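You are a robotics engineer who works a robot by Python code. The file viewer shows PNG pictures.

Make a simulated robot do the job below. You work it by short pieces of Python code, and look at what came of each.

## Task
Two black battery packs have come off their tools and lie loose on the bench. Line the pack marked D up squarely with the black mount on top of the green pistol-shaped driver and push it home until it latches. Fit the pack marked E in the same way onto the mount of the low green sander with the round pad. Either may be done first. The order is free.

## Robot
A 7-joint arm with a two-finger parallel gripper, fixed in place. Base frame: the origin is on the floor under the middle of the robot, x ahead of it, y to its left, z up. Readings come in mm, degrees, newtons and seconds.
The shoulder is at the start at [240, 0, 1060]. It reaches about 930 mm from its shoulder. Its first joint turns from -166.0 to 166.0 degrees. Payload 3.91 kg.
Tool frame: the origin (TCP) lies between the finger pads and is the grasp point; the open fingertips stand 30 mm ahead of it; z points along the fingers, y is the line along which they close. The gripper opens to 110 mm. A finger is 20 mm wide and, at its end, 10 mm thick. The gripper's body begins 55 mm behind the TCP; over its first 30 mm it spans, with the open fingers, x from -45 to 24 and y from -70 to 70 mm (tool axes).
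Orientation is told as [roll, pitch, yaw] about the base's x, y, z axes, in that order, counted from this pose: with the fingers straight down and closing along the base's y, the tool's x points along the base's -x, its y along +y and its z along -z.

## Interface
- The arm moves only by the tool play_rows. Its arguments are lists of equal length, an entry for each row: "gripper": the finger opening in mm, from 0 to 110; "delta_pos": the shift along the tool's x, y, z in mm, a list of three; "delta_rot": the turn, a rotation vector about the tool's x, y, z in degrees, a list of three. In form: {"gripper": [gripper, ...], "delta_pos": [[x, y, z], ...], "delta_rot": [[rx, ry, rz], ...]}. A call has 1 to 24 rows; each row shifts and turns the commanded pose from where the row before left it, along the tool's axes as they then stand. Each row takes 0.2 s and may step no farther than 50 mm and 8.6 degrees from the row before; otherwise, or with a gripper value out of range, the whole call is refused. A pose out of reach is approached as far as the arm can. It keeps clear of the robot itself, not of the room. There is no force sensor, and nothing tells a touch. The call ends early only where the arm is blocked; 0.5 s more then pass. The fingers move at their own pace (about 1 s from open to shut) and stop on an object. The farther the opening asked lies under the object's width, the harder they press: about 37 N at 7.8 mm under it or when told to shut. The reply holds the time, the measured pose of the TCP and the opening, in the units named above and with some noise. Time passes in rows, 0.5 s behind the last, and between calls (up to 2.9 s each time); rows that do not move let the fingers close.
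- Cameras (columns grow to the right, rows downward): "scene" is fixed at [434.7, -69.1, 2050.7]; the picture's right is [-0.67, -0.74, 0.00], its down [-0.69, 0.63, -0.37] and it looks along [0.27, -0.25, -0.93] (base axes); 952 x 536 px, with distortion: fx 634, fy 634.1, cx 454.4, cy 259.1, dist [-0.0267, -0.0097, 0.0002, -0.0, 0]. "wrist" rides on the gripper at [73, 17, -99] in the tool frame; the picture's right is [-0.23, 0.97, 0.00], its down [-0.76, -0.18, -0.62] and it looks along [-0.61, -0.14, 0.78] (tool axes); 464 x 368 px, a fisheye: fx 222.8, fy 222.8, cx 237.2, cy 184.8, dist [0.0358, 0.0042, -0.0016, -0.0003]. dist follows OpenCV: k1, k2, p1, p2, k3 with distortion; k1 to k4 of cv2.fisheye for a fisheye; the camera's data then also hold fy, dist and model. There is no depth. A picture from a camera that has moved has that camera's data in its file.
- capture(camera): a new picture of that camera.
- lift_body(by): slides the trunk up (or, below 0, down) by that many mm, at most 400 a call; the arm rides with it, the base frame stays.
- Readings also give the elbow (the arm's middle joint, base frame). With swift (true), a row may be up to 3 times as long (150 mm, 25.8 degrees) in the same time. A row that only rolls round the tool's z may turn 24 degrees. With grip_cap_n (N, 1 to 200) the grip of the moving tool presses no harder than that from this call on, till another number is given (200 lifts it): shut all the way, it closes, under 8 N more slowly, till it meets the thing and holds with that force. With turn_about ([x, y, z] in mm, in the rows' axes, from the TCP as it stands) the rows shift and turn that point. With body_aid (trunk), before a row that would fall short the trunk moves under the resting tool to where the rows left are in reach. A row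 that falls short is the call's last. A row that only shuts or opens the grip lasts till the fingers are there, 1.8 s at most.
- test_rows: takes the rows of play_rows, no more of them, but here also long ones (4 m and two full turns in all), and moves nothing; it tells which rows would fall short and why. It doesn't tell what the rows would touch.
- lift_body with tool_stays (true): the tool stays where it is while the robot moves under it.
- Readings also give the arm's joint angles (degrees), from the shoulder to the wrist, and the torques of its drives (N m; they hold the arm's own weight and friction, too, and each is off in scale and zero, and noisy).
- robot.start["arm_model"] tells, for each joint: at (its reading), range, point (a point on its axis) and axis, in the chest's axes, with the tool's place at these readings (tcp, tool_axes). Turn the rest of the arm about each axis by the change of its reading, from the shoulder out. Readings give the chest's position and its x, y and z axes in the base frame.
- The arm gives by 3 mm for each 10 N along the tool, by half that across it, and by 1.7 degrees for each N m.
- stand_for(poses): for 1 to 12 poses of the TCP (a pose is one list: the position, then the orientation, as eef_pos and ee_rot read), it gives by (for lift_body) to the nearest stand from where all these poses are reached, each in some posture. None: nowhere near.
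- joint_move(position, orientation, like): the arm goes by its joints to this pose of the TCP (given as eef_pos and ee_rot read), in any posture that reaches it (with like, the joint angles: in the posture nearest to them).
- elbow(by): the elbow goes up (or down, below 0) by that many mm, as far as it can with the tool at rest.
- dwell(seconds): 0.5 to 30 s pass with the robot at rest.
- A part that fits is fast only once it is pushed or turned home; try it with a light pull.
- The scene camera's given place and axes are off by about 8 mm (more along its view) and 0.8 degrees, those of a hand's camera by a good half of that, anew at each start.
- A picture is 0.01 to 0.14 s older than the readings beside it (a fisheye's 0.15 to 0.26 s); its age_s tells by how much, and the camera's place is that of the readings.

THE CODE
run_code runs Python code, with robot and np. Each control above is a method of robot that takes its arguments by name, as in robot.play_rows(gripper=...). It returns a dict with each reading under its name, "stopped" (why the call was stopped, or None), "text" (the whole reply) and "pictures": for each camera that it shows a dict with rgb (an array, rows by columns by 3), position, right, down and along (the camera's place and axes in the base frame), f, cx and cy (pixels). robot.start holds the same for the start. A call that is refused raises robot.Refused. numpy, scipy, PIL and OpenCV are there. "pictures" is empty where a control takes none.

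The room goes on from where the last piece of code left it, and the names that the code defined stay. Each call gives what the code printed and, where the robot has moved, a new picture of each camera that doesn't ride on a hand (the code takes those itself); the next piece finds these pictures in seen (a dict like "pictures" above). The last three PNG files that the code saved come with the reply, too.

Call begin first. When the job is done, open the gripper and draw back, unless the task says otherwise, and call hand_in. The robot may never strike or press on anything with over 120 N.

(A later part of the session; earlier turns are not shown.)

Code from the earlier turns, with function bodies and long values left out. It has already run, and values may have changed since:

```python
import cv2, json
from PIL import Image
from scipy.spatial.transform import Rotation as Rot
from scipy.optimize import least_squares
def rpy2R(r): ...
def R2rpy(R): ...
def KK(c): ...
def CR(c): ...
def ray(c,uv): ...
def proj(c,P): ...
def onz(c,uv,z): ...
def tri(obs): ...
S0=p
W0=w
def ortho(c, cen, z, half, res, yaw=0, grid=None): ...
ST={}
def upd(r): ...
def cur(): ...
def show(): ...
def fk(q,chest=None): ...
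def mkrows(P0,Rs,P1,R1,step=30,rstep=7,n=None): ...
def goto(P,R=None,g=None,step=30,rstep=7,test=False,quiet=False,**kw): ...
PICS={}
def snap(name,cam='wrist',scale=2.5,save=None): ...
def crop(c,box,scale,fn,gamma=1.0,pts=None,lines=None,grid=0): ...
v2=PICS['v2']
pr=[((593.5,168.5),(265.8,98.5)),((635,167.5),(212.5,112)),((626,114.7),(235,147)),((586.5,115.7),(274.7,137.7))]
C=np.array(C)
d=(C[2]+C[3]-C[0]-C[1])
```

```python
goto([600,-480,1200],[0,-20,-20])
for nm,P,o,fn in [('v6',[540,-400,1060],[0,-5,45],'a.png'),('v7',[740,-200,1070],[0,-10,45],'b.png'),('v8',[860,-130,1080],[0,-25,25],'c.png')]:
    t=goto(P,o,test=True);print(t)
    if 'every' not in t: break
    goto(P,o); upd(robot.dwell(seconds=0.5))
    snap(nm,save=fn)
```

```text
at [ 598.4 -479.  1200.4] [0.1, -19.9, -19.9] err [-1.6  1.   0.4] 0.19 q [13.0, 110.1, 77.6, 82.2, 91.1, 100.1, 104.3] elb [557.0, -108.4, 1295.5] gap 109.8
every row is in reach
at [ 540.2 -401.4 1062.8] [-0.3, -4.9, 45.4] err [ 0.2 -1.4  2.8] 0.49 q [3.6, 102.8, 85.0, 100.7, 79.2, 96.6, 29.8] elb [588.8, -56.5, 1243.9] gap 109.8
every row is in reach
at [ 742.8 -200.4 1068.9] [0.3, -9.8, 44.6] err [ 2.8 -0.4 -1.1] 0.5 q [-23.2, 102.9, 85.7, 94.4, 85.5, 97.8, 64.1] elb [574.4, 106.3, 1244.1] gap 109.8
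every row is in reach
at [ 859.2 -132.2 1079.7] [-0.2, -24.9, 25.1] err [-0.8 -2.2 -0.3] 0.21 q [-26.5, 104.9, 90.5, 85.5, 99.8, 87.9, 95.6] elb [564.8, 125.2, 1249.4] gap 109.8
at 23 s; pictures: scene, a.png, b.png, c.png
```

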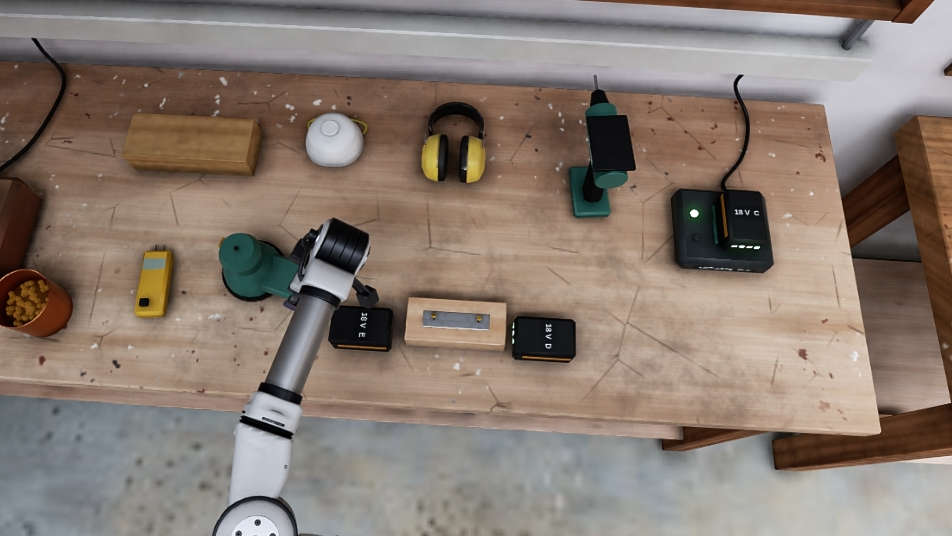

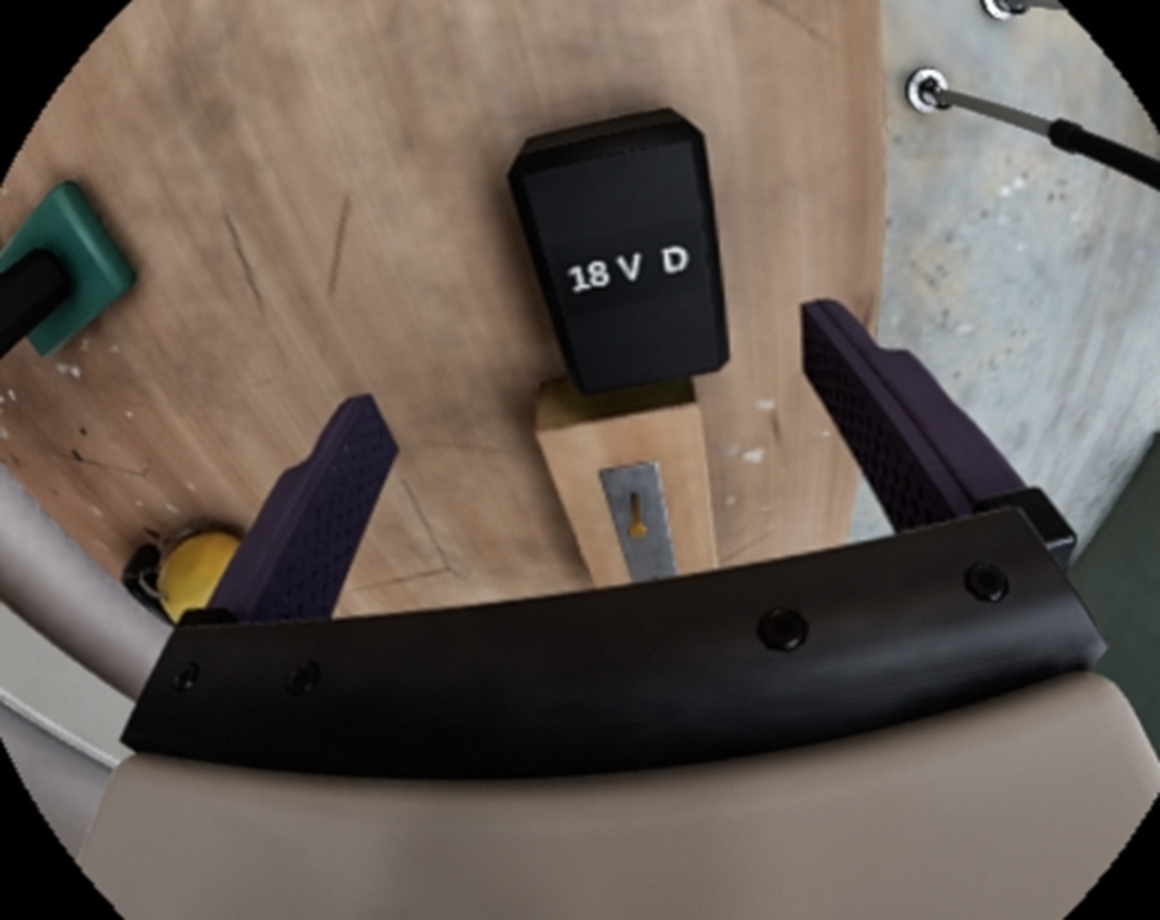

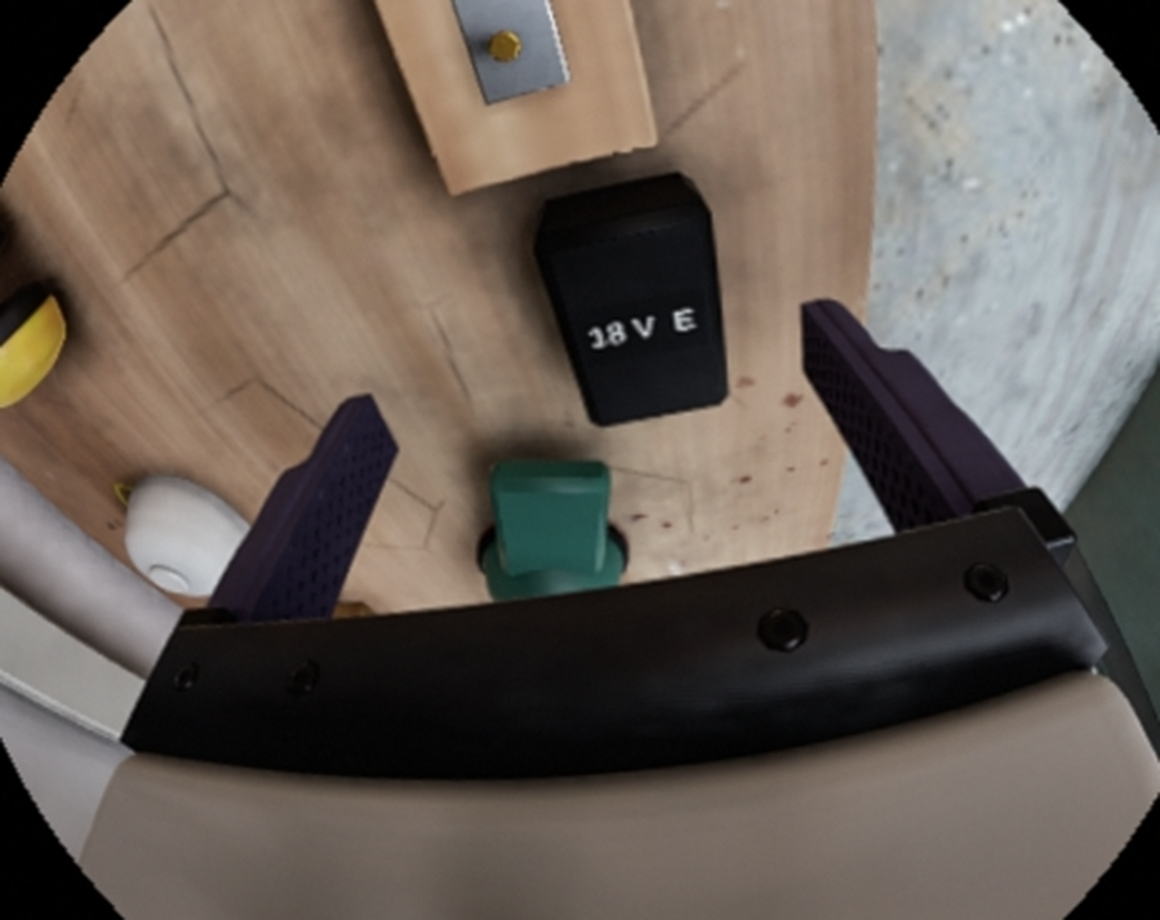

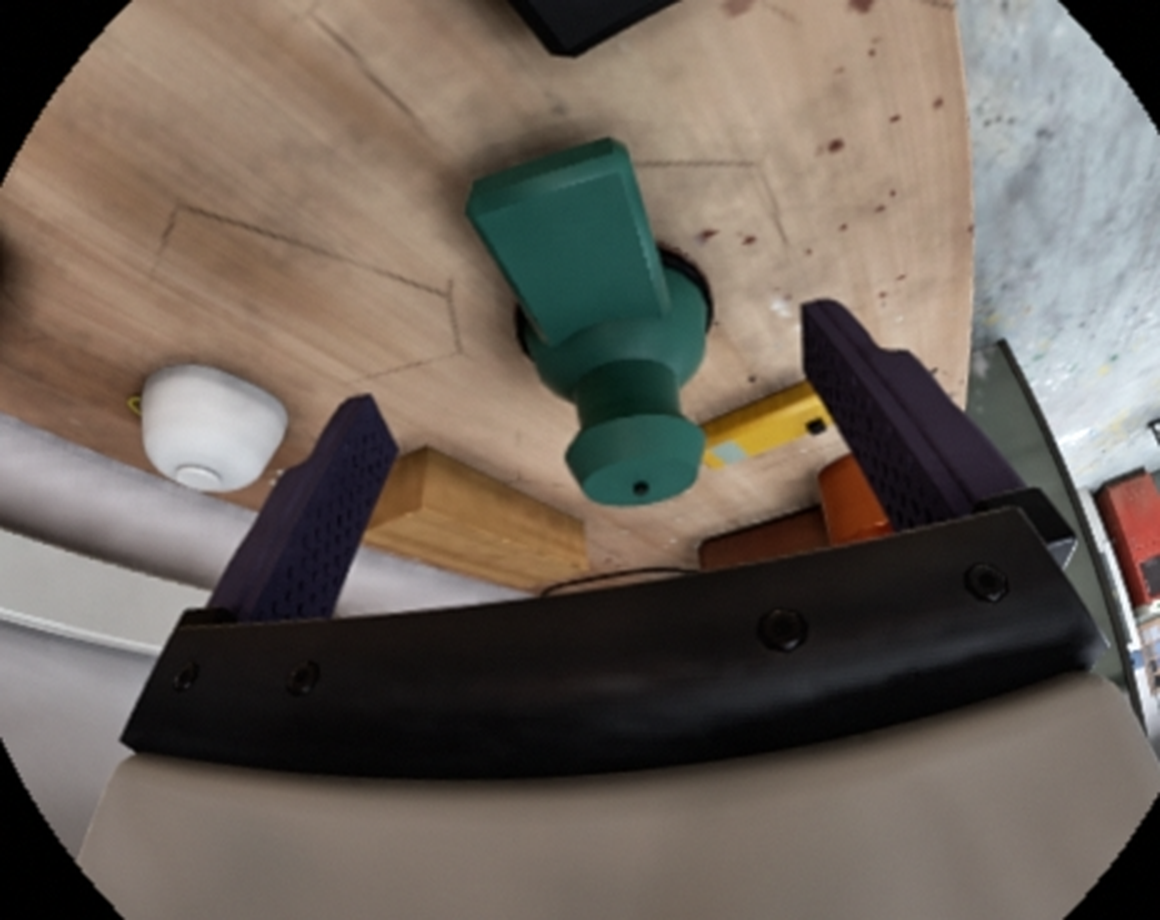

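```python
for nm,P,o,fn in [('v9',[880,-140,1060],[0,-30,80],'a.png'),('v10',[870,-90,1060],[0,-30,-25],'b.png'),('v11',[800,-130,1070],[0,-10,-40],'c.png')]:
    t=goto(P,o,test=True);print(t)
    if 'every' not in t: continue
    if nm=='v10': goto([850,-130,1090],[0,-30,25])
    goto(P,o); upd(robot.dwell(seconds=0.5))
    snap(nm,save=fn)
```

```text
every row is in reach
at [ 879.7 -138.7 1059.8] [0.3, -29.6, 79.9] err [-0.3  1.3 -0.2] 0.48 q [-6.3, 102.9, 101.0, 55.2, 97.2, 106.2, 55.9] elb [593.0, 4.7, 1237.4] gap 109.8
every row is in reach
at [ 849.5 -130.3 1089.1] [0.1, -30.2, 25.0] err [-0.5 -0.3 -0.9] 0.22 q [-27.8, 109.1, 93.5, 91.0, 101.2, 85.5, 90.7] elb [559.7, 127.5, 1277.9] gap 109.8
at [ 869.6  -89.8 1062. ] [0.0, -30.2, -24.9] err [-0.4  0.2  2. ] 0.22 q [-42.6, 99.8, 88.2, 93.6, 94.3, 64.3, 150.6] elb [523.6, 214.9, 1226.1] gap 109.8
every row is in reach
at [ 797.9 -130.8 1070.7] [0.2, -9.9, -40.0] err [-2.1 -0.8  0.7] 0.22 q [-35.3, 104.0, 87.6, 91.4, 79.0, 82.6, 163.1] elb [541.8, 172.6, 1251.4] gap 109.8
at 32 s; pictures: scene, a.png, b.png, c.png
```

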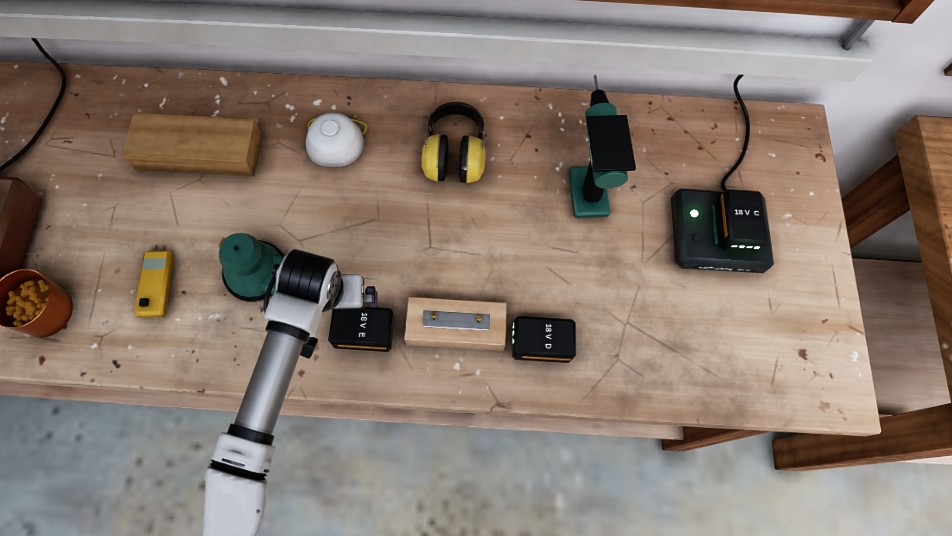

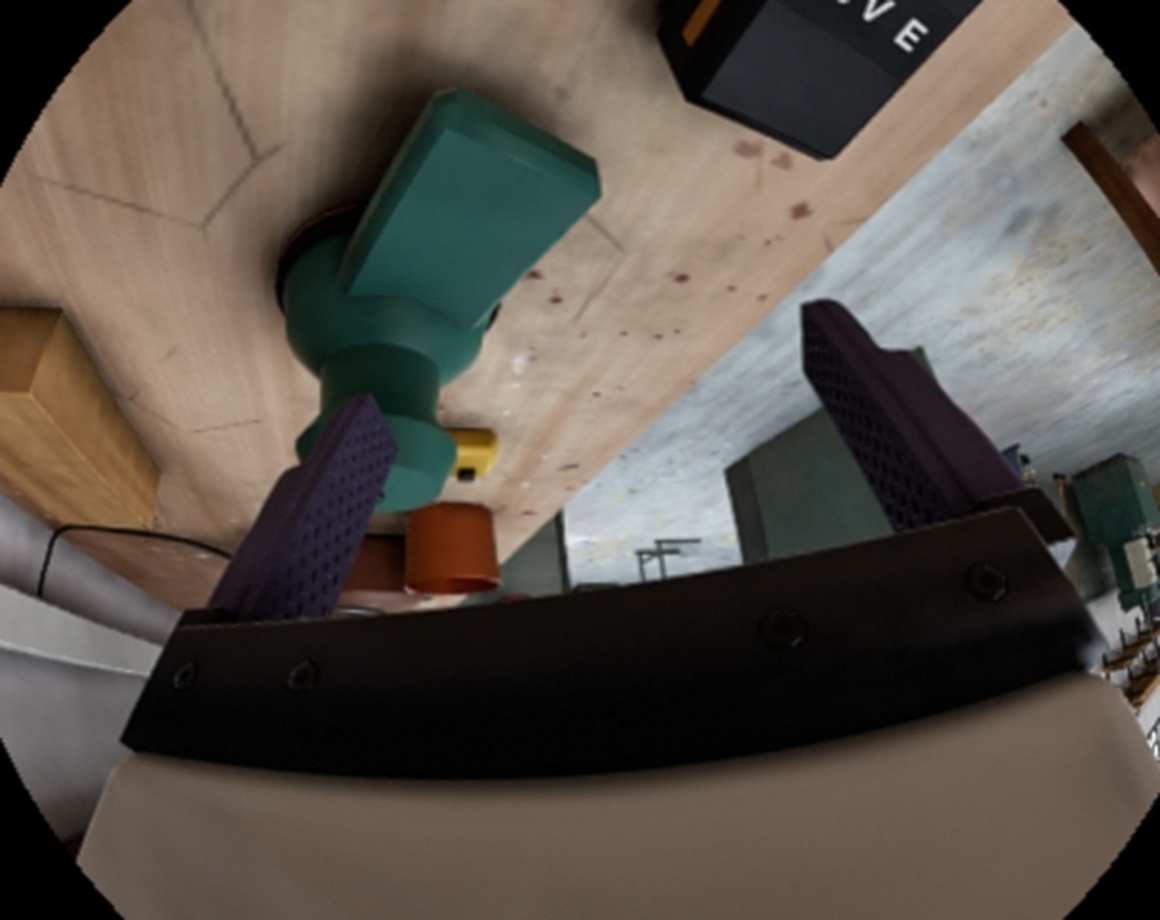

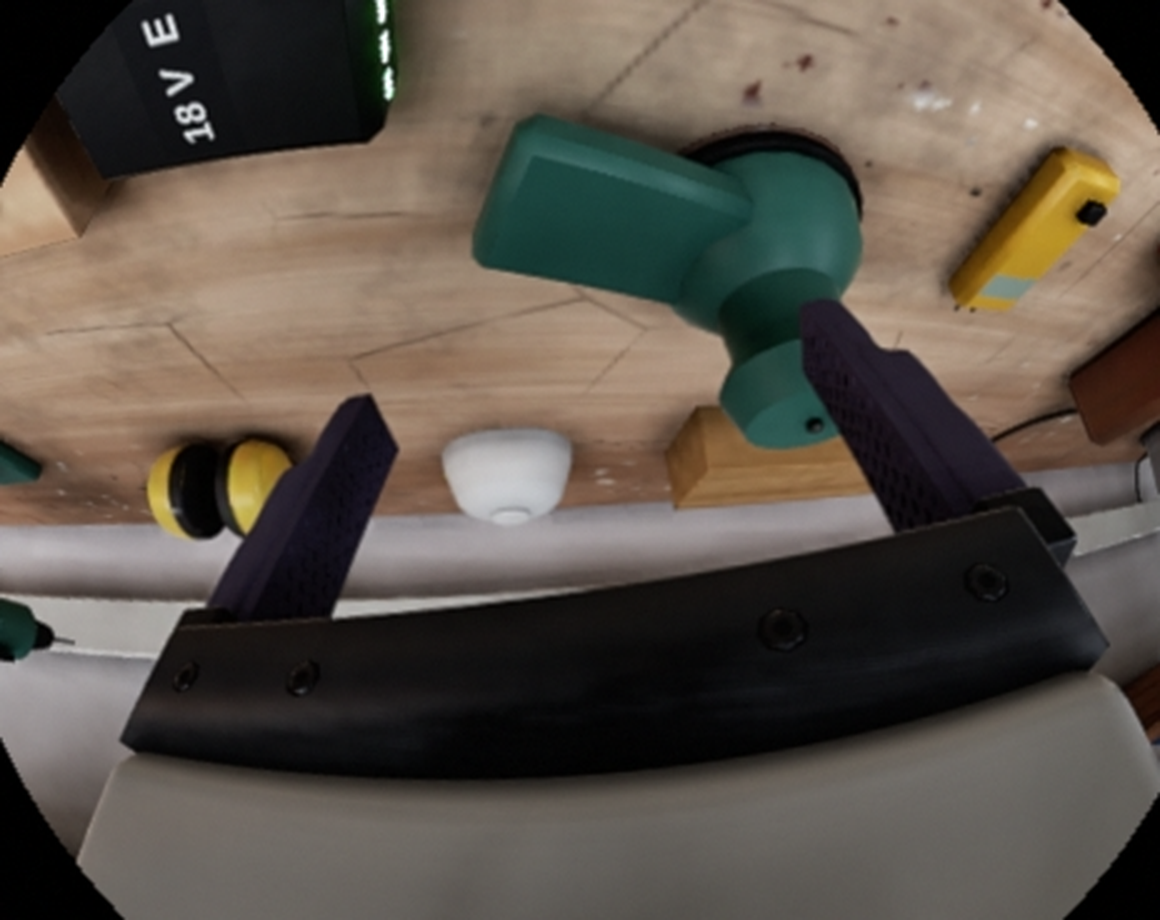

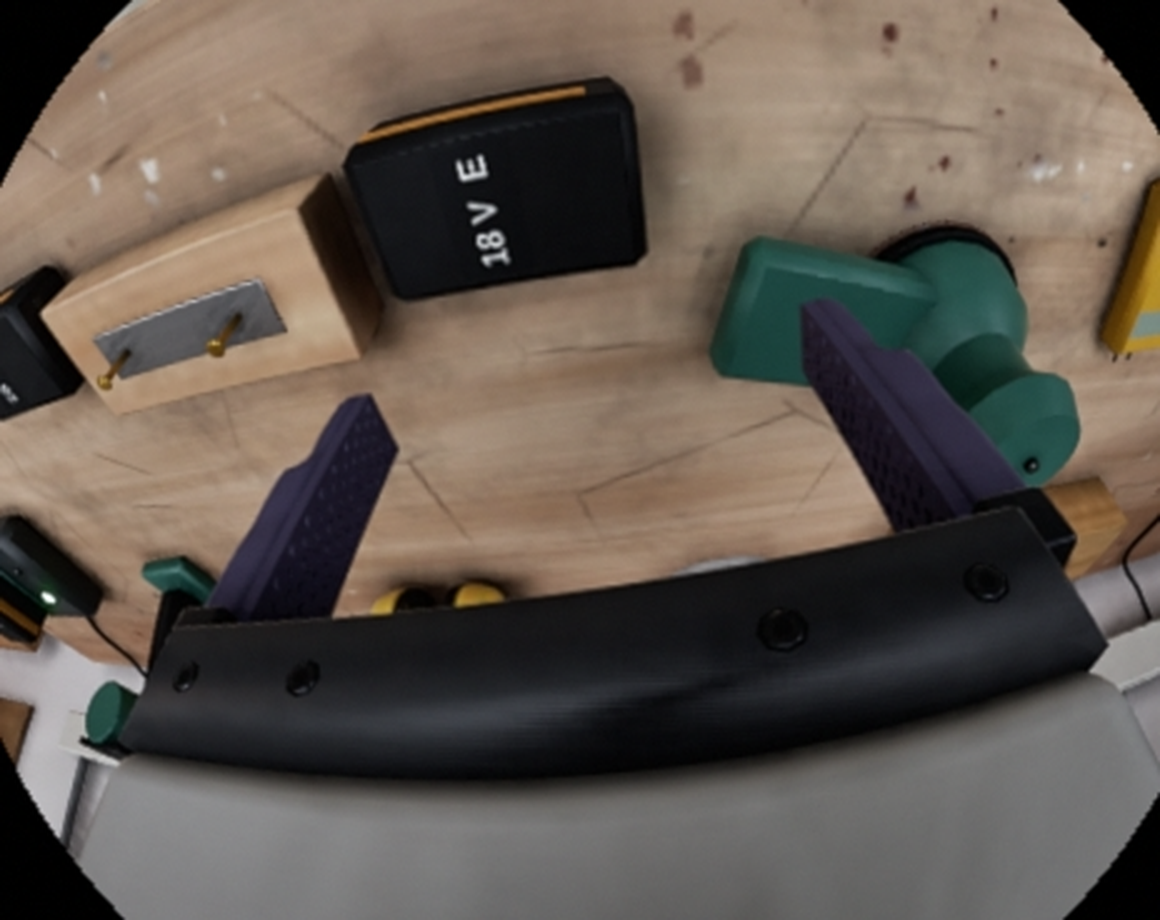

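```python
W0['st']=dict(eef_pos=robot.start['eef_pos'],ee_rot=robot.start['ee_rot']); PICS['v0']=W0
from scipy import ndimage as ndi
from scipy.sparse import lil_matrix
CAL=dict(w=np.zeros(6),s=np.zeros(6),zt=912.)
def adj(c,x):
    R=CR(c);U,_,Vt=np.linalg.svd(R);R=U@Vt
    R2=R@Rot.from_rotvec(x[3:6],degrees=True).as_matrix()
    d=dict(c);d['position']=c['position']+R@x[:3];d['right'],d['down'],d['along']=R2.T
    return d
def cal(c): return adj(c,CAL['w'] if c['model']=='fisheye' else CAL['s'])
# static mask of gripper in wrist image
gm=np.ones((368,464),np.uint8)
cv2.fillPoly(gm,[(np.array([(0,920),(0,700),(110,700),(170,600),(270,460),(340,385),(385,385),(410,450),(345,605),(880,520),(790,370),(790,290),(850,290),(930,345),(1060,480),(1160,560),(1160,920)])/2.5).astype(np.int32)],0)
yy,xx=np.mgrid[:368,:464]; gm[np.hypot(xx-237.2,yy-184.8)>245]=0
def tablemask(c):
    a=cv2.GaussianBlur(c['rgb'],(0,0),1.5).astype(float)
    m=(a[...,0]>a[...,1]+5)&(a[...,0]>60)&(a[...,2]>0.45*a[...,0])
    m=ndi.binary_closing(m,iterations=4)
    if c['model']=='fisheye': m&=gm>0
    return m
def patch(c,P,half,res,img):
    n=int(2*half/res)+1; g=(np.arange(n)-(n-1)/2)*res
    X,Y=np.meshgrid(P[0]+g,P[1]+g); uv=proj(c,np.c_[X.ravel(),Y.ravel(),np.full(n*n,P[2])]).reshape(n,n,2).astype(np.float32)
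    return cv2.remap(img,uv[...,0],uv[...,1],cv2.INTER_CUBIC,borderValue=0)
def gray(c): return cv2.cvtColor(c['rgb'],cv2.COLOR_RGB2GRAY).astype(np.float32)
sm=tablemask(S0); 
pm=np.zeros(sm.shape,np.uint8); cv2.fillPoly(pm,[np.array([(0,70),(818,110),(872,412),(0,374)])],1)
for b in [(395,290,585,370),(115,105,270,182),(460,355,900,536),(0,170,80,345)]: pm[b[1]:b[3],b[0]:b[2]]=0
sm&=pm>0
sg=gray(S0)
F=cv2.goodFeaturesToTrack(sg,300,0.002,10,mask=ndi.binary_erosion(sm,iterations=9).astype(np.uint8),blockSize=5).reshape(-1,2)
print(len(F))
def hp(a): return cv2.GaussianBlur(a,(0,0),1.0)-cv2.GaussianBlur(a,(0,0),7)
def match_all(names,srch):
    obs=[];sc=cal(S0);P=onz(sc,F,CAL['zt'])
    T=[hp(patch(sc,p,16+srch,1.,sg))[srch:-srch,srch:-srch] for p in P]
    for nm in names:
        c=cal(PICS[nm]);g=gray(c);m=tablemask(c).astype(np.float32);k=0
        for i,p in enumerate(P):
            d=p-c['position'];dist=np.linalg.norm(d)
            if dist>560 or -d[2]/dist<0.45: continue
            u=proj(c,p)
            if not(6<u[0]<458 and 6<u[1]<362): continue
            if patch(c,p,20,4.,m).min()<0.8: continue
            A=hp(patch(c,p,16+srch,1.,g));r=cv2.matchTemplate(A,T[i],cv2.TM_CCOEFF_NORMED)
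            _,mx,_,(x,y)=cv2.minMaxLoc(r)
            if mx<0.8 or min(x,y)<1 or max(x,y)>=r.shape[0]-1: continue
            dx=.5*(r[y,x-1]-r[y,x+1])/(r[y,x-1]-2*mx+r[y,x+1]);dy=.5*(r[y-1,x]-r[y+1,x])/(r[y-1,x]-2*mx+r[y+1,x])
            H=-np.array([[r[y,x-1]-2*mx+r[y,x+1],(r[y+1,x+1]+r[y-1,x-1]-r[y+1,x-1]-r[y-1,x+1])/4],[0,r[y-1,x]-2*mx+r[y+1,x]]]);H[1,0]=H[0,1]
            if np.linalg.eigvalsh(H)[0]<0.015: continue
            obs.append((nm,i,proj(c,p+[x+dx-srch,y+dy-srch,0])));k+=1
        print(nm,k,end='; ')
    return obs
DV={}
def BA(obs,names,sp=0.6,sr=0.12):
    ids=sorted({o[1] for o in obs});ix={i:k for k,i in enumerate(ids)}
    P0=onz(cal(S0),F[ids],CAL['zt'])[:,:2];nv=len(names)
    by={nm:([ix[o[1]] for o in obs if o[0]==nm],np.array([o[2] for o in obs if o[0]==nm])) for nm in names}
    def res(x):
        P=np.c_[x[13+6*nv:].reshape(-1,2),np.full(len(ids),x[12])]
        out=[((proj(adj(S0,x[6:12]),P)-F[ids])/0.3).ravel()]
        for j,nm in enumerate(names):
            if len(by[nm][0]): out.append(((proj(adj(PICS[nm],x[:6]+x[13+6*j:19+6*j]),P[by[nm][0]])-by[nm][1])/0.4).ravel())
        out+= [x[:6]/[3,3,3,.5,.5,.5],x[6:12]/[8,8,12,.8,.8,.8],x[13:13+6*nv]/np.tile([sp]*3+[sr]*3,nv)]
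        return np.concatenate(out)
    x0=np.r_[CAL['w'],CAL['s'],CAL['zt'],np.zeros(6*nv),P0.ravel()]
    r=least_squares(res,x0,loss='soft_l1',max_nfev=25,x_scale='jac');x=r.x
    CAL.update(w=x[:6],s=x[6:12],zt=x[12])
    cov=np.linalg.inv(r.jac.T@r.jac)
    print('\nw',np.round(x[:6],2).tolist(),'sd',np.round(np.sqrt(np.diag(cov))[:6],2).tolist(),'\ns',np.round(x[6:12],2).tolist(),'zt',x[12],np.sqrt(cov[12,12]),'medres',np.median(abs(r.fun)))
    for j,nm in enumerate(names): DV[nm]=x[13+6*j:19+6*j]; print(nm,np.round(DV[nm],2).tolist())
names=sorted(PICS)
obs=match_all(names,18);BA(obs,names)
obs=match_all(names,6);BA(obs,names)
```

```text
300
v0 10; v1 51; v10 4; v11 37; v2 24; v3 26; v4 29; v5 32; v6 30; v7 37; v8 33; v9 32; 
w [2.81, 1.73, 8.23, 0.26, 0.27, -0.11] sd [0.48, 1.37, 0.88, 0.07, 0.07, 0.06] 
s [-6.53, -3.53, 4.6, -0.4, 0.07, -0.85] zt 900.7958422816276 1.7705876607032072 medres 0.13538667070830476
v0 [0.05, -0.02, -0.01, 0.0, 0.02, 0.0]
v1 [0.17, 0.15, 0.38, -0.02, 0.01, -0.03]
v10 [0.03, 0.15, 0.11, -0.02, -0.03, 0.05]
v11 [-0.38, -0.63, 0.96, 0.04, -0.06, 0.0]
v2 [0.02, 0.17, -0.01, -0.06, 0.05, 0.01]
v3 [-0.35, -0.24, 0.2, 0.05, 0.0, -0.04]
v4 [-0.04, -0.15, -0.22, 0.04, -0.04, 0.03]
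v5 [0.16, -0.41, -0.08, 0.05, -0.02, 0.08]
v6 [0.17, 0.22, -1.36, -0.02, -0.03, -0.04]
v7 [-0.02, 0.25, -0.83, 0.03, 0.01, 0.04]
v8 [0.43, -0.01, 0.15, -0.02, 0.05, -0.01]
v9 [-0.18, 0.4, 0.18, -0.05, 0.07, -0.11]
v0 9; v1 53; v10 44; v11 43; v2 24; v3 27; v4 30; v5 32; v6 34; v7 39; v8 41; v9 32; 
w [2.76, 1.47, 8.24, 0.24, 0.28, -0.1] sd [0.46, 1.33, 0.82, 0.06, 0.07, 0.06] 
s [-6.38, -3.62, 4.91, -0.42, 0.07, -0.85] zt 900.7157288556718 1.6973139199979181 medres 0.12283939727264936
v0 [0.01, -0.02, 0.0, 0.01, 0.0, 0.01]
v1 [0.18, 0.13, 0.39, -0.02, -0.0, -0.02]
v10 [0.1, 0.09, 0.11, -0.11, -0.03, 0.06]
v11 [-0.55, -0.53, 0.97, 0.05, -0.08, 0.02]
v2 [0.01, 0.25, 0.01, -0.04, 0.06, -0.01]
v3 [-0.38, -0.27, 0.2, 0.05, -0.01, -0.04]
v4 [0.0, -0.15, -0.26, 0.05, -0.05, 0.03]
v5 [0.25, -0.39, -0.12, 0.05, -0.05, 0.06]
v6 [0.25, 0.14, -1.55, -0.03, -0.01, -0.06]
v7 [-0.08, 0.44, -0.99, 0.07, 0.03, 0.05]
v8 [0.3, 0.03, 0.15, -0.02, 0.07, -0.02]
v9 [-0.13, 0.26, 0.28, -0.06, 0.09, -0.12]
at 32 s; pictures: none, as the robot has not moved
```

```python
def toolcam(c):
    P=np.array(c['st']['eef_pos']);R=rpy2R(c['st']['ee_rot']);d=dict(c)
    d['position']=R.T@(c['position']-P)
    for k in('right','down','along'): d[k]=R.T@c[k]
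    return d
for nm in ['v1','v6','v9']: 
    t=toolcam(PICS[nm]);print(t['position'],np.round(t['along'],4).tolist())
tips=np.array([[10,-55,30],[-10,-55,30],[10,55,30],[-10,55,30.]])
c=PICS['v7']
a=proj(toolcam(c),tips);b=proj(toolcam(cal(c)),tips);print(a,b,toolcam(cal(c))['position'])
crop(c,(110,140,180,210),12,'a.png',0.6,lines=[(a[:2],(255,0,0)),(b[:2],(0,255,0))],grid=10)
crop(c,(300,100,370,170),12,'b.png',0.6,lines=[(a[2:],(255,0,0)),(b[2:],(0,255,0))],grid=10);
```

```text
[ 73.8  16.3 -98.8] [-0.6066, -0.1425, 0.7821]
[ 73.6  16.3 -96.5] [-0.607, -0.1416, 0.782]
[ 73.5  17.4 -99.7] [-0.6056, -0.1428, 0.7829]
[[157.9 157.3]
 [168.9 179.5]
 [319.1 124.4]
 [320.  151. ]] [[148.9 154.4]
 [160.7 178. ]
 [318.4 119.4]
 [319.5 147.8]] [ 66.   18.1 -92.3]
at 32 s; pictures: a.png, b.png
```

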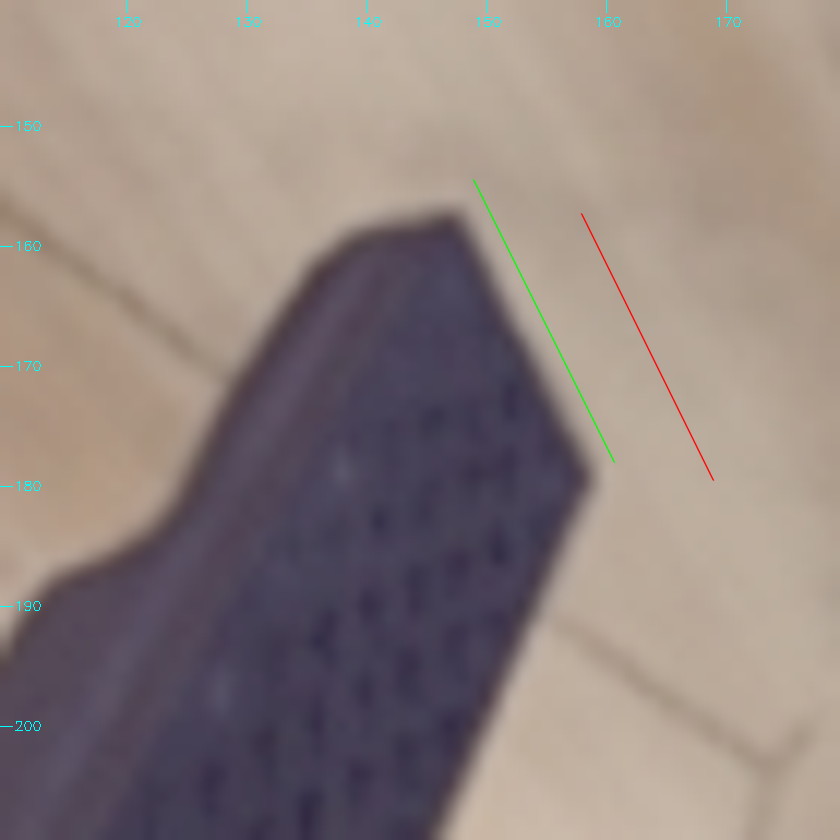

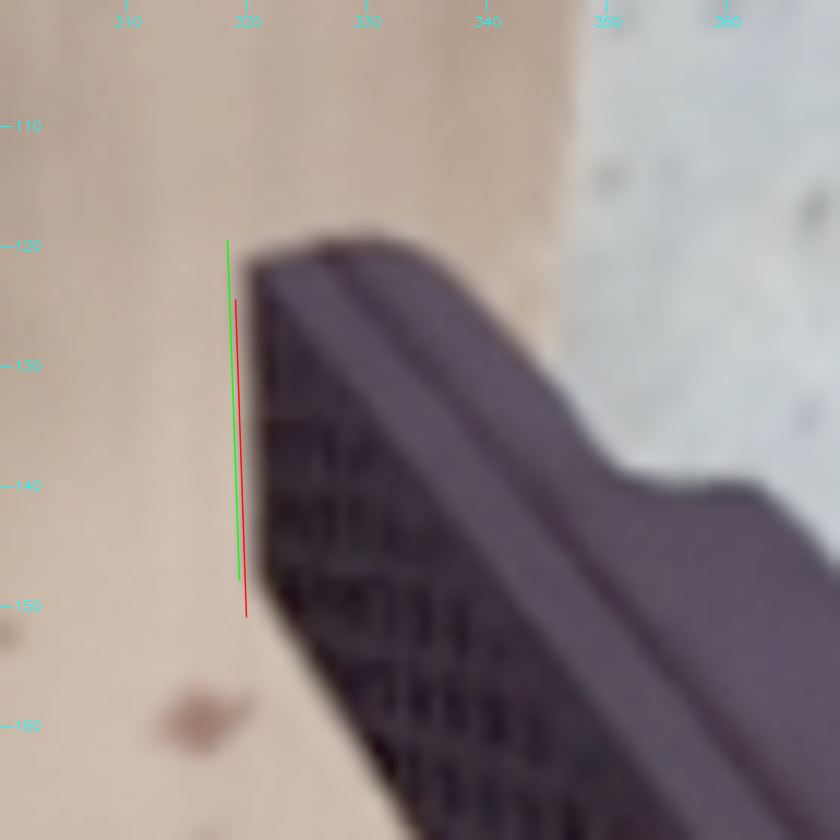

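```python
r=robot.capture(camera='wrist');print(r.keys(),r['text'])
L=[robot.capture(camera='wrist') for i in range(8)]
print(np.array([l['pictures']['wrist']['position'] for l in L]))
print(np.round(np.array([l['pictures']['wrist']['along'] for l in L]),4).tolist())
print([l.get('eef_pos') for l in L], L[-1].get('t'))
T=[toolcam(PICS[n]) for n in PICS]
print(np.mean([t['position'] for t in T],0),np.std([t['position'] for t in T],0),np.round(np.mean([CR(t) for t in T],0),4).T.tolist())
```

```text
dict_keys(['stopped', 'text', 'taken', 'pictures']) taken
[[ 741.4  -60.6 1156. ]
 [ 741.4  -60.6 1156. ]
 [ 741.4  -60.6 1156. ]
 [ 741.4  -60.6 1156. ]
 [ 741.4  -60.6 1156. ]
 [ 741.4  -60.6 1156. ]
 [ 741.4  -60.6 1156. ]
 [ 741.4  -60.6 1156. ]]
[[0.473, -0.5769, -0.6659], [0.473, -0.5769, -0.6659], [0.473, -0.5769, -0.6659], [0.473, -0.5769, -0.6659], [0.473, -0.5769, -0.6659], [0.473, -0.5769, -0.6659], [0.473, -0.5769, -0.6659], [0.473, -0.5769, -0.6659]]
[None, None, None, None, None, None, None, None] None
[ 73.1  16.4 -98.6] [0.7 0.6 0.8] [[-0.2271, 0.9739, 0.0001], [-0.762, -0.1776, -0.6227], [-0.6064, -0.1415, 0.7825]]
at 32 s; pictures: none, as the robot has not moved
```

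```python
for i in range(6):
    r=upd(robot.dwell(seconds=0.5));c=robot.capture(camera='wrist')['pictures']['wrist']
    print(r['eef_pos'],r['ee_rot'],c['position'],np.round(c['along'],4).tolist(),r['joint angles'],r['joint torques'],fk(r['joint angles'])[0])
```

```text
[798.4, -130.6, 1070.5] [0.2, -10.0, -39.9] [ 741.5  -60.6 1155.9] [0.4733, -0.5769, -0.6657] [-35.2, 103.9, 87.6, 91.3, 79.0, 82.6, 163.2] [-0.14, 16.72, -9.92, -0.38, -0.03, -0.43, 0.19] [ 798.9 -130.5 1068.6]
[798.4, -130.6, 1070.5] [0.2, -10.0, -39.9] [ 741.5  -60.6 1155.9] [0.4733, -0.5769, -0.6657] [-35.2, 103.9, 87.6, 91.3, 79.0, 82.6, 163.1] [0.05, 16.77, -9.95, -0.42, -0.06, -0.44, 0.17] [ 798.9 -130.5 1068.6]
[798.4, -130.6, 1070.5] [0.2, -10.0, -39.9] [ 741.5  -60.5 1155.9] [0.4734, -0.5768, -0.6657] [-35.2, 103.9, 87.6, 91.3, 79.0, 82.6, 163.2] [-0.05, 16.78, -9.8, -0.46, 0.0, -0.46, 0.14] [ 798.9 -130.5 1068.6]
[798.3, -130.6, 1070.5] [0.2, -10.0, -39.9] [ 741.5  -60.6 1155.9] [0.4733, -0.5769, -0.6657] [-35.2, 103.9, 87.6, 91.3, 79.0, 82.6, 163.2] [0.07, 16.69, -9.73, -0.42, -0.03, -0.46, 0.12] [ 798.9 -130.5 1068.6]
[798.4, -130.6, 1070.5] [0.2, -10.0, -39.9] [ 741.5  -60.6 1155.9] [0.4734, -0.5769, -0.6657] [-35.2, 103.9, 87.6, 91.3, 79.0, 82.6, 163.1] [0.0, 16.88, -9.67, -0.67, -0.04, -0.43, 0.13] [ 798.9 -130.5 1068.6]
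[798.3, -130.6, 1070.5] [0.2, -10.0, -39.9] [ 741.5  -60.6 1155.9] [0.4733, -0.5769, -0.6657] [-35.2, 103.9, 87.6, 91.3, 79.0, 82.6, 163.1] [-0.04, 16.76, -9.78, -0.48, -0.07, -0.46, 0.14] [ 798.9 -130.5 1068.6]
at 35 s; pictures: scene
```

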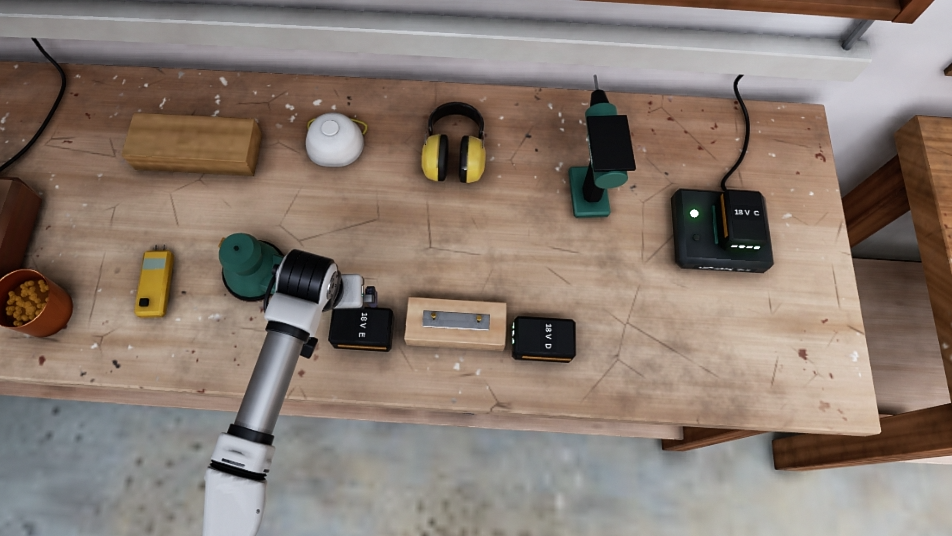

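```python
TC=toolcam(dict(c,st=dict(ST)));print(TC['position'])
TC['position']=np.array([73.,17.,-99.])
tipuv=np.array([[147.8,157.2],[158.9,179.3],[319.9,121.2],[321.0,147.6]])
def BA(obs,names,sp=0.7,sr=0.12):
    ids=sorted({o[1] for o in obs});ix={i:k for k,i in enumerate(ids)}
    P0=onz(cal(S0),F[ids],CAL['zt'])[:,:2];nv=len(names)
    by={nm:([ix[o[1]] for o in obs if o[0]==nm],np.array([o[2] for o in obs if o[0]==nm])) for nm in names}
    def res(x):
        P=np.c_[x[13+6*nv:].reshape(-1,2),np.full(len(ids),x[12])]
        out=[((proj(adj(S0,x[6:12]),P)-F[ids])/0.3).ravel()]
        for j,nm in enumerate(names):
            if len(by[nm][0]): out.append(((proj(adj(PICS[nm],x[:6]+x[13+6*j:19+6*j]),P[by[nm][0]])-by[nm][1])/0.3).ravel())
        out+= [x[:6]/[4,4,6,.5,.5,.5],x[6:12]/[8,8,12,.8,.8,.8],x[13:13+6*nv]/np.tile([sp]*3+[sr]*3,nv)]
        out.append(((proj(adj(TC,x[:6]),tips*[.96,1,1])-tipuv)/1.0).ravel())
        return np.concatenate(out)
    x0=np.r_[CAL['w'],CAL['s'],CAL['zt'],np.zeros(6*nv),P0.ravel()]
    r=least_squares(res,x0,loss='soft_l1',max_nfev=25,x_scale='jac');x=r.x
    CAL.update(w=x[:6],s=x[6:12],zt=x[12])
    cov=np.linalg.inv(r.jac.T@r.jac)
    print('\nw',np.round(x[:6],2).tolist(),'sd',np.round(np.sqrt(np.diag(cov))[:6],2).tolist(),'\ns',np.round(x[6:12],2).tolist(),'zt',x[12],np.sqrt(cov[12,12]),'medres',np.median(abs(r.fun)),r.fun[-8:])
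    for j,nm in enumerate(names): DV[nm]=x[13+6*j:19+6*j]
BA(obs,names)
def V(nm):
    if nm=='S': return cal(S0)
    c=PICS[nm]
    return adj(c,CAL['w']+DV.get(nm,0)) if c['model']=='fisheye' else cal(c)
def u25(x,y): return ((x+.5)/2.5-.5,(y+.5)/2.5-.5)
pr=[[('S',(593.5,168.5)),('v2',(265.8,98.5)),('v3',u25(686,128)),('v4',u25(775,236)),('v5',u25(617,234))],
[('S',(635,167.5)),('v2',(212.5,112)),('v3',u25(442,190)),('v4',u25(557,204)),('v5',u25(482,349))],
[('S',(626,114.7)),('v2',(235,147)),('v3',u25(548,371)),('v4',u25(513,398)),('v5',u25(672,417))],
[('S',(586.5,115.7)),('v2',(274.7,137.7)),('v3',u25(706,338)),('v4',u25(664,401)),('v5',u25(788,346))]]
C=[]
for o in pr:
    P,e=tri([(V(n),u) for n,u in o]);C.append(P);print(P,e)
C=np.array(C);print(C.mean(0),[np.linalg.norm(C[i]-C[(i+1)%4]) for i in range(4)])
d=(C[2]+C[3]-C[0]-C[1]);print(np.degrees(np.arctan2(d[1],d[0])))
```

```text
[ 72.3  17.6 -99.4]

w [2.41, -0.08, 9.43, 0.25, 0.29, -0.1] sd [0.4, 0.43, 0.54, 0.06, 0.07, 0.05] 
s [-6.49, -3.18, 6.21, -0.42, 0.08, -0.86] zt 898.5105701656839 0.754418080705917 medres 0.14302341227382462 [ 0.8 -0.6  1.1 -0.2 -1.7  0.1 -1.9  1. ]
[ 680.9 -605.  1093.3] [array([0. , 0.8]), array([1. , 0.5]), array([-0.6,  0.6]), array([-0.9, -0. ]), array([0.1, 0. ])]
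[ 635.3 -659.6 1094.1] [array([-0.1,  0.8]), array([0.1, 1.2]), array([-0.2,  0.2]), array([-0.5, -0.1]), array([ 0.5, -0.7])]
[ 719.7 -726.8 1095.3] [array([-0.5, -0.2]), array([0.2, 0.5]), array([-0. ,  0.3]), array([-0.2, -0.3]), array([-1. , -0.6])]
[ 763.6 -672.1 1094.6] [array([-0.2,  0.4]), array([0.8, 0. ]), array([-0.6, -0.3]), array([-0.6, -0.9]), array([0.5, 1.6])]
[ 699.9 -665.9 1094.3] [np.float64(71.19803226747683), np.float64(107.88311788263687), np.float64(70.13311819975782), np.float64(106.47413917301682)]
-38.79418113936487
at 35 s; pictures: none, as the robot has not moved
```

```python
from scipy.spatial import ConvexHull
import itertools
def Rz(a): return Rot.from_euler('z',a,degrees=True).as_matrix()
def boxpts(L,W,H,ch):
    P=[]
    for sx,sy,sz in itertools.product((-1,1),repeat=3):
        for k in range(3):
            v=np.array([L/2-ch,W/2-ch,H/2-ch]);v[k]+=ch;P.append(v*[sx,sy,sz])
    return np.array(P)
def outline(c,P,n=6):
    # silhouette of a convex point set: sample points + normals in the image
    Q=(P-c['position'])@CR(c);N=Q[:,:2]/Q[:,2:];h=ConvexHull(N).vertices
    return h
def samples(c,P,h,step=4.):
    out=[]
    for a,b in zip(h,np.roll(h,-1)):
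        l=np.linalg.norm(proj(c,P[a])-proj(c,P[b]))
        if l<4: continue
        n=max(1,int(l/step))
        for t in (np.arange(n)+.5)/n: out.append((a,b,t))
    return np.array(out)
def sp3(P,s): 
    a=s[:,0].astype(int);b=s[:,1].astype(int);t=s[:,2:3];return P[a]*(1-t)+P[b]*t,P[b]-P[a]
def findedges(c,img,P,s,rng,thr,mask=None):
    X,D=sp3(P,s);u=proj(c,X);tg=proj(c,X+D*.01)-u;tg/=np.linalg.norm(tg,axis=1)[:,None];n=np.c_[tg[:,1],-tg[:,0]]
    cen=proj(c,P.mean(0));n*=np.sign(((u-cen)*n).sum(1))[:,None]
    o=np.arange(-rng,rng+.01,.25);pts=u[:,None]+n[:,None]*o[None,:,None]
    pr=ndi.map_coordinates(img,[pts[...,1],pts[...,0]],order=1,mode='nearest')
    g=ndi.gaussian_filter1d(pr,2,axis=1,order=1,mode='nearest')*4;k=g.argmax(1);ok=(g.max(1)>thr)&(k>1)&(k<len(o)-2)
    e=u+n*o[k][:,None]
    ok&=(e[:,0]>3)&(e[:,1]>3)&(e[:,0]<img.shape[1]-4)&(e[:,1]<img.shape[0]-4)
    if mask is not None: ok&=ndi.map_coordinates(mask,[e[:,1],e[:,0]],order=0)>0
    return s[ok],e[ok],n[ok]
def fitmodel(model,x0,views,imgf,rngs=(8,5,3,2),thr=6,prior=None):
    x=np.array(x0,float)
    for rng in rngs:
        P=model(x);E=[]
        for nm in views:
            c=V(nm);s=samples(c,P,outline(c,P),3.)
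            E.append((c,)+findedges(c,imgf(c),P,s,rng,thr,gm if c['model']=='fisheye' else None))
        def res(x):
            P=model(x);o=[((proj(c,sp3(P,s)[0])-e)*n).sum(1) for c,s,e,n in E if len(s)]
            if prior is not None: o.append((x-x0)/prior)
            return np.concatenate(o)
        r=least_squares(res,x,loss='cauchy',f_scale=.5);x=r.x
    print(np.round(x,1).tolist(),'med',round(np.median(abs(r.fun)),2),[len(e[1]) for e in E])
    return x
def draw(nm,Ps,scale=4,pad=15,gamma=.6,size=500):
    c=V(nm);L=[]
    for P in Ps:
        h=outline(c,P);h=np.r_[h,h[0]];pts=np.concatenate([np.linspace(P[a],P[b],8) for a,b in zip(h[:-1],h[1:])]);L.append((proj(c,pts),(255,0,0)))
    u=np.concatenate([l[0] for l in L]);m=(u.min(0)+u.max(0))/2;hf=int((u.max(0)-u.min(0)).max()/2+pad)
    x0,y0=int(m[0])-hf,int(m[1])-hf
    im=crop(c,(x0,y0,x0+2*hf,y0+2*hf),size/(2*hf),None,gamma,lines=L);im=cv2.resize(im,(size,size));cv2.putText(im,nm,(5,20),0,.7,(255,255,0),2);return im
def sheet(ims,fn,cols=3):
    while len(ims)%cols: ims=ims+[np.zeros_like(ims[0])]
    Image.fromarray(np.vstack([np.hstack(ims[i:i+cols]) for i in range(0,len(ims),cols)])).save(fn)
ZT=CAL['zt']
def pack(x): return boxpts(x[3],x[4],x[5],x[6])@Rz(x[2]).T+[x[0],x[1],ZT+x[5]/2]
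red=lambda c:c['rgb'][...,0].astype(float)
print(onz(V('S'),[(546,336),(362,326)],945))
xD=fitmodel(pack,[548,-378,45,105,70,50,5],['S','v1','v6','v0'],red)
xE=fitmodel(pack,[780,-150,45,105,70,50,5],['S','v1','v7','v9','v10','v11'],red)
sheet([draw(n,[pack(xD)]) for n in ['S','v1','v6']],'a.png')
sheet([draw(n,[pack(xE)]) for n in ['S','v1','v7','v9','v10','v11']],'b.png')
```

```text
[[ 539.4 -381.   945. ]
 [ 770.5 -146.8  945. ]]
[547.9, -375.2, 45.3, 125.6, 66.7, 49.0, 5.7] med 0.24 [64, 71, 70, 26]
[776.8, -147.6, 45.0, 109.6, 65.3, 49.5, 5.8] med 0.24 [58, 34, 61, 29, 55, 99]
at 35 s; pictures: a.png, b.png
```

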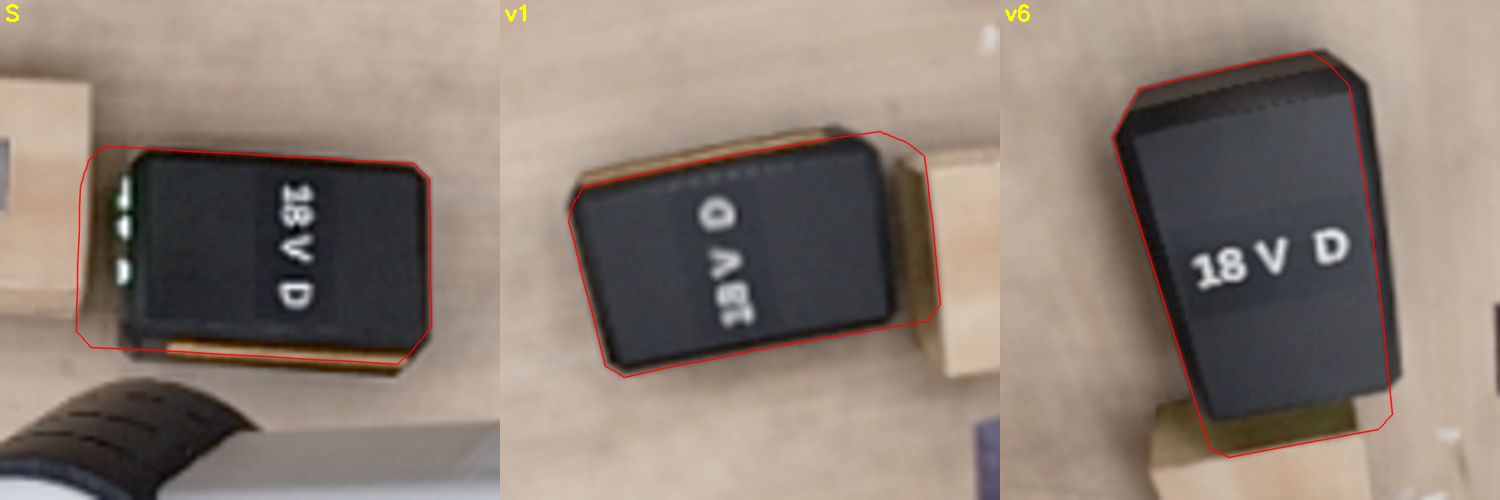

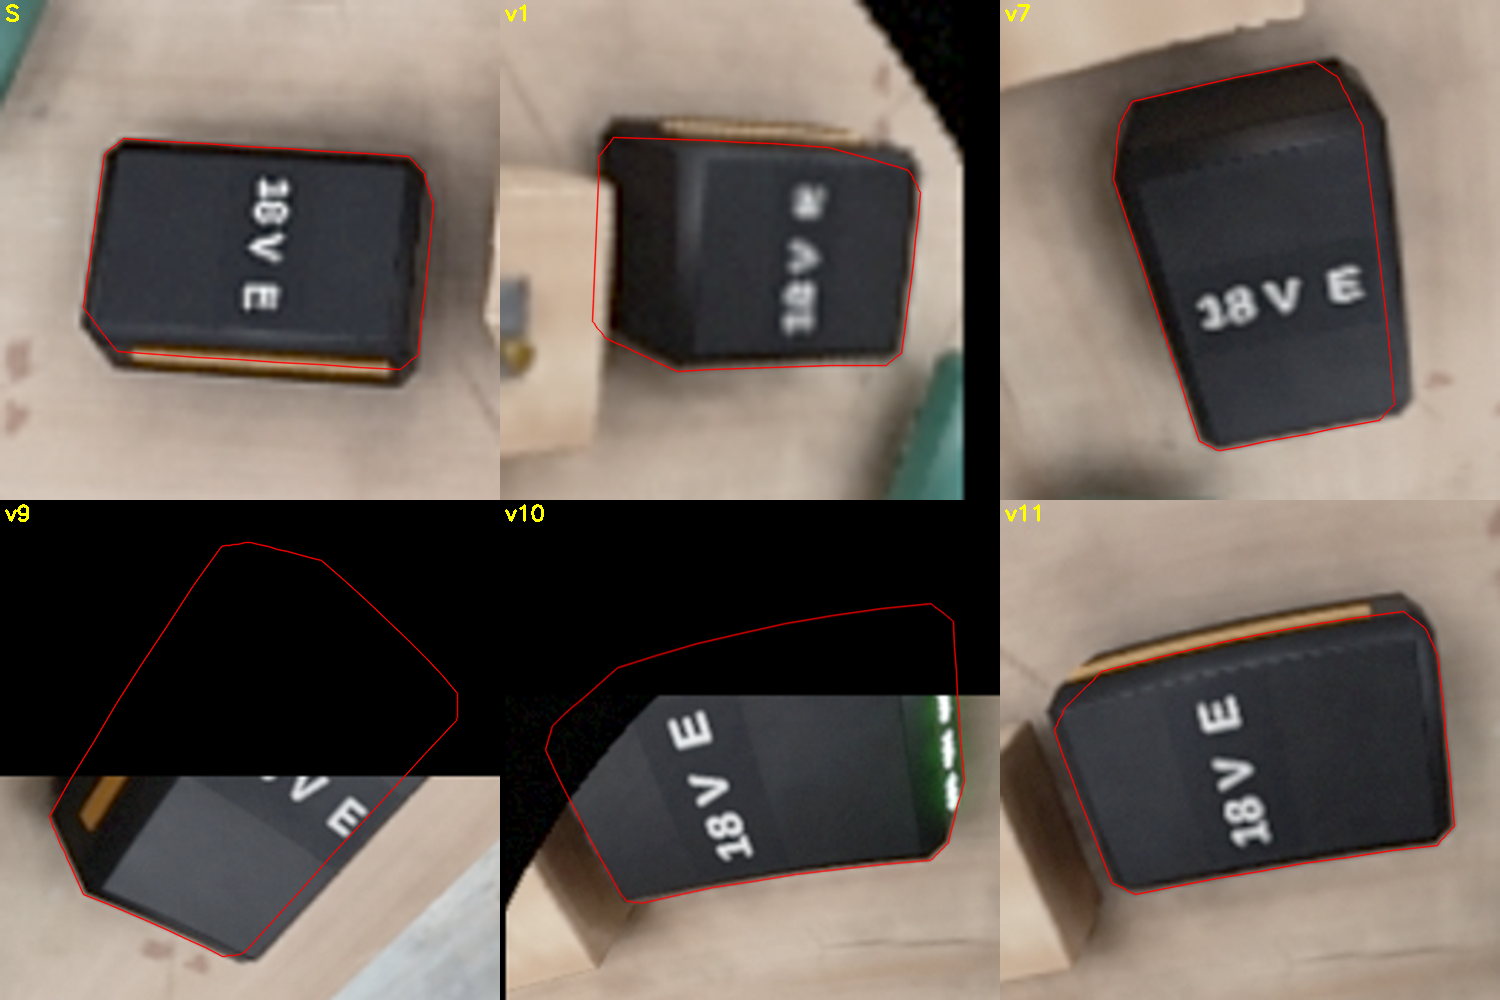

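```python
blue=lambda c:c['rgb'][...,2].astype(float)
xE=fitmodel(pack,[775,-146,45,109,70,50,6],['S','v7','v9','v10','v11'],blue,(5,3,2,2))
xD=fitmodel(pack,[540,-380,45,109,70,50,6],['S','v1','v6','v0'],blue,(3,3,2,2))
sheet([draw(n,[pack(xD)]) for n in ['S','v1','v6']],'a.png')
sheet([draw(n,[pack(xE)]) for n in ['S','v1','v7','v9','v10','v11']],'b.png')
# block
for o in [[('S',(200+836/4-.5,200+391/4-.5)),('v7',u25(452,195)),('v11',u25(360,357)),('v1',u25(1009,250))],
          [('v7',u25(657,144)),('v11',u25(299,210)),('S',(200+820/4-.5,200+560/4-.5))],
          [('v6',u25(536,431)),('S',(200+1226/4-.5,200+412/4-.5)),('v1',u25(784,276))],
          [('v6',u25(696,402)),('S',(200+1220/4-.5,200+581/4-.5)),('v1',u25(772,160))],
          [('v6',u25(638,531)),('v1',u25(869,222)),('v11',u25(105,381))],
          [('v7',u25(506,46)),('v1',u25(977,211)),('v11',u25(216,348))],
          [('v8',u25(640,488)),('v10',u25(814,425)),('v11',u25(1032,465)),('S',(200+145/4-.5,200+193/4-.5))]]:
    print(tri([(V(n),u) for n,u in o]))
```

```text
[774.3, -145.4, 45.0, 109.8, 71.5, 50.3, 6.0] med 0.24 [60, 90, 57, 49, 99]
[540.6, -379.0, 45.1, 110.2, 72.1, 49.5, 6.3] med 0.25 [55, 59, 91, 25]
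(array([ 757.6, -243.5,  944.7]), [array([-0.4, -0.2]), array([0.4, 0.1]), array([-0.4,  0.2]), array([-0.3,  0. ])])
(array([ 704. , -188.8,  940.6]), [array([-0.9, -0.2]), array([-1.2, -1.8]), array([-0.4, -0.8])])
(array([ 632.6, -370.6,  941.1]), [array([-0.1,  0.2]), array([-0.2,  0.3]), array([-0.2,  0.2])])
(array([ 577.3, -315.5,  940.8]), [array([ 0.3, -0.2]), array([-0.,  0.]), array([0.2, 0.3])])
(array([ 640.3, -307.2,  969.7]), [array([-0.1, -0.3]), array([0.3, 0.1]), array([-0.2, -0. ])])
(array([ 696.2, -251.1,  969.7]), [array([0.2, 0.1]), array([0.1, 0.6]), array([-0.3, -0.7])])
(array([1005.4,  -63.1, 1019.2]), [array([0.4, 0. ]), array([0.1, 0. ]), array([-0.7,  0.1]), array([-0.2, -0.1])])
at 35 s; pictures: a.png, b.png
```

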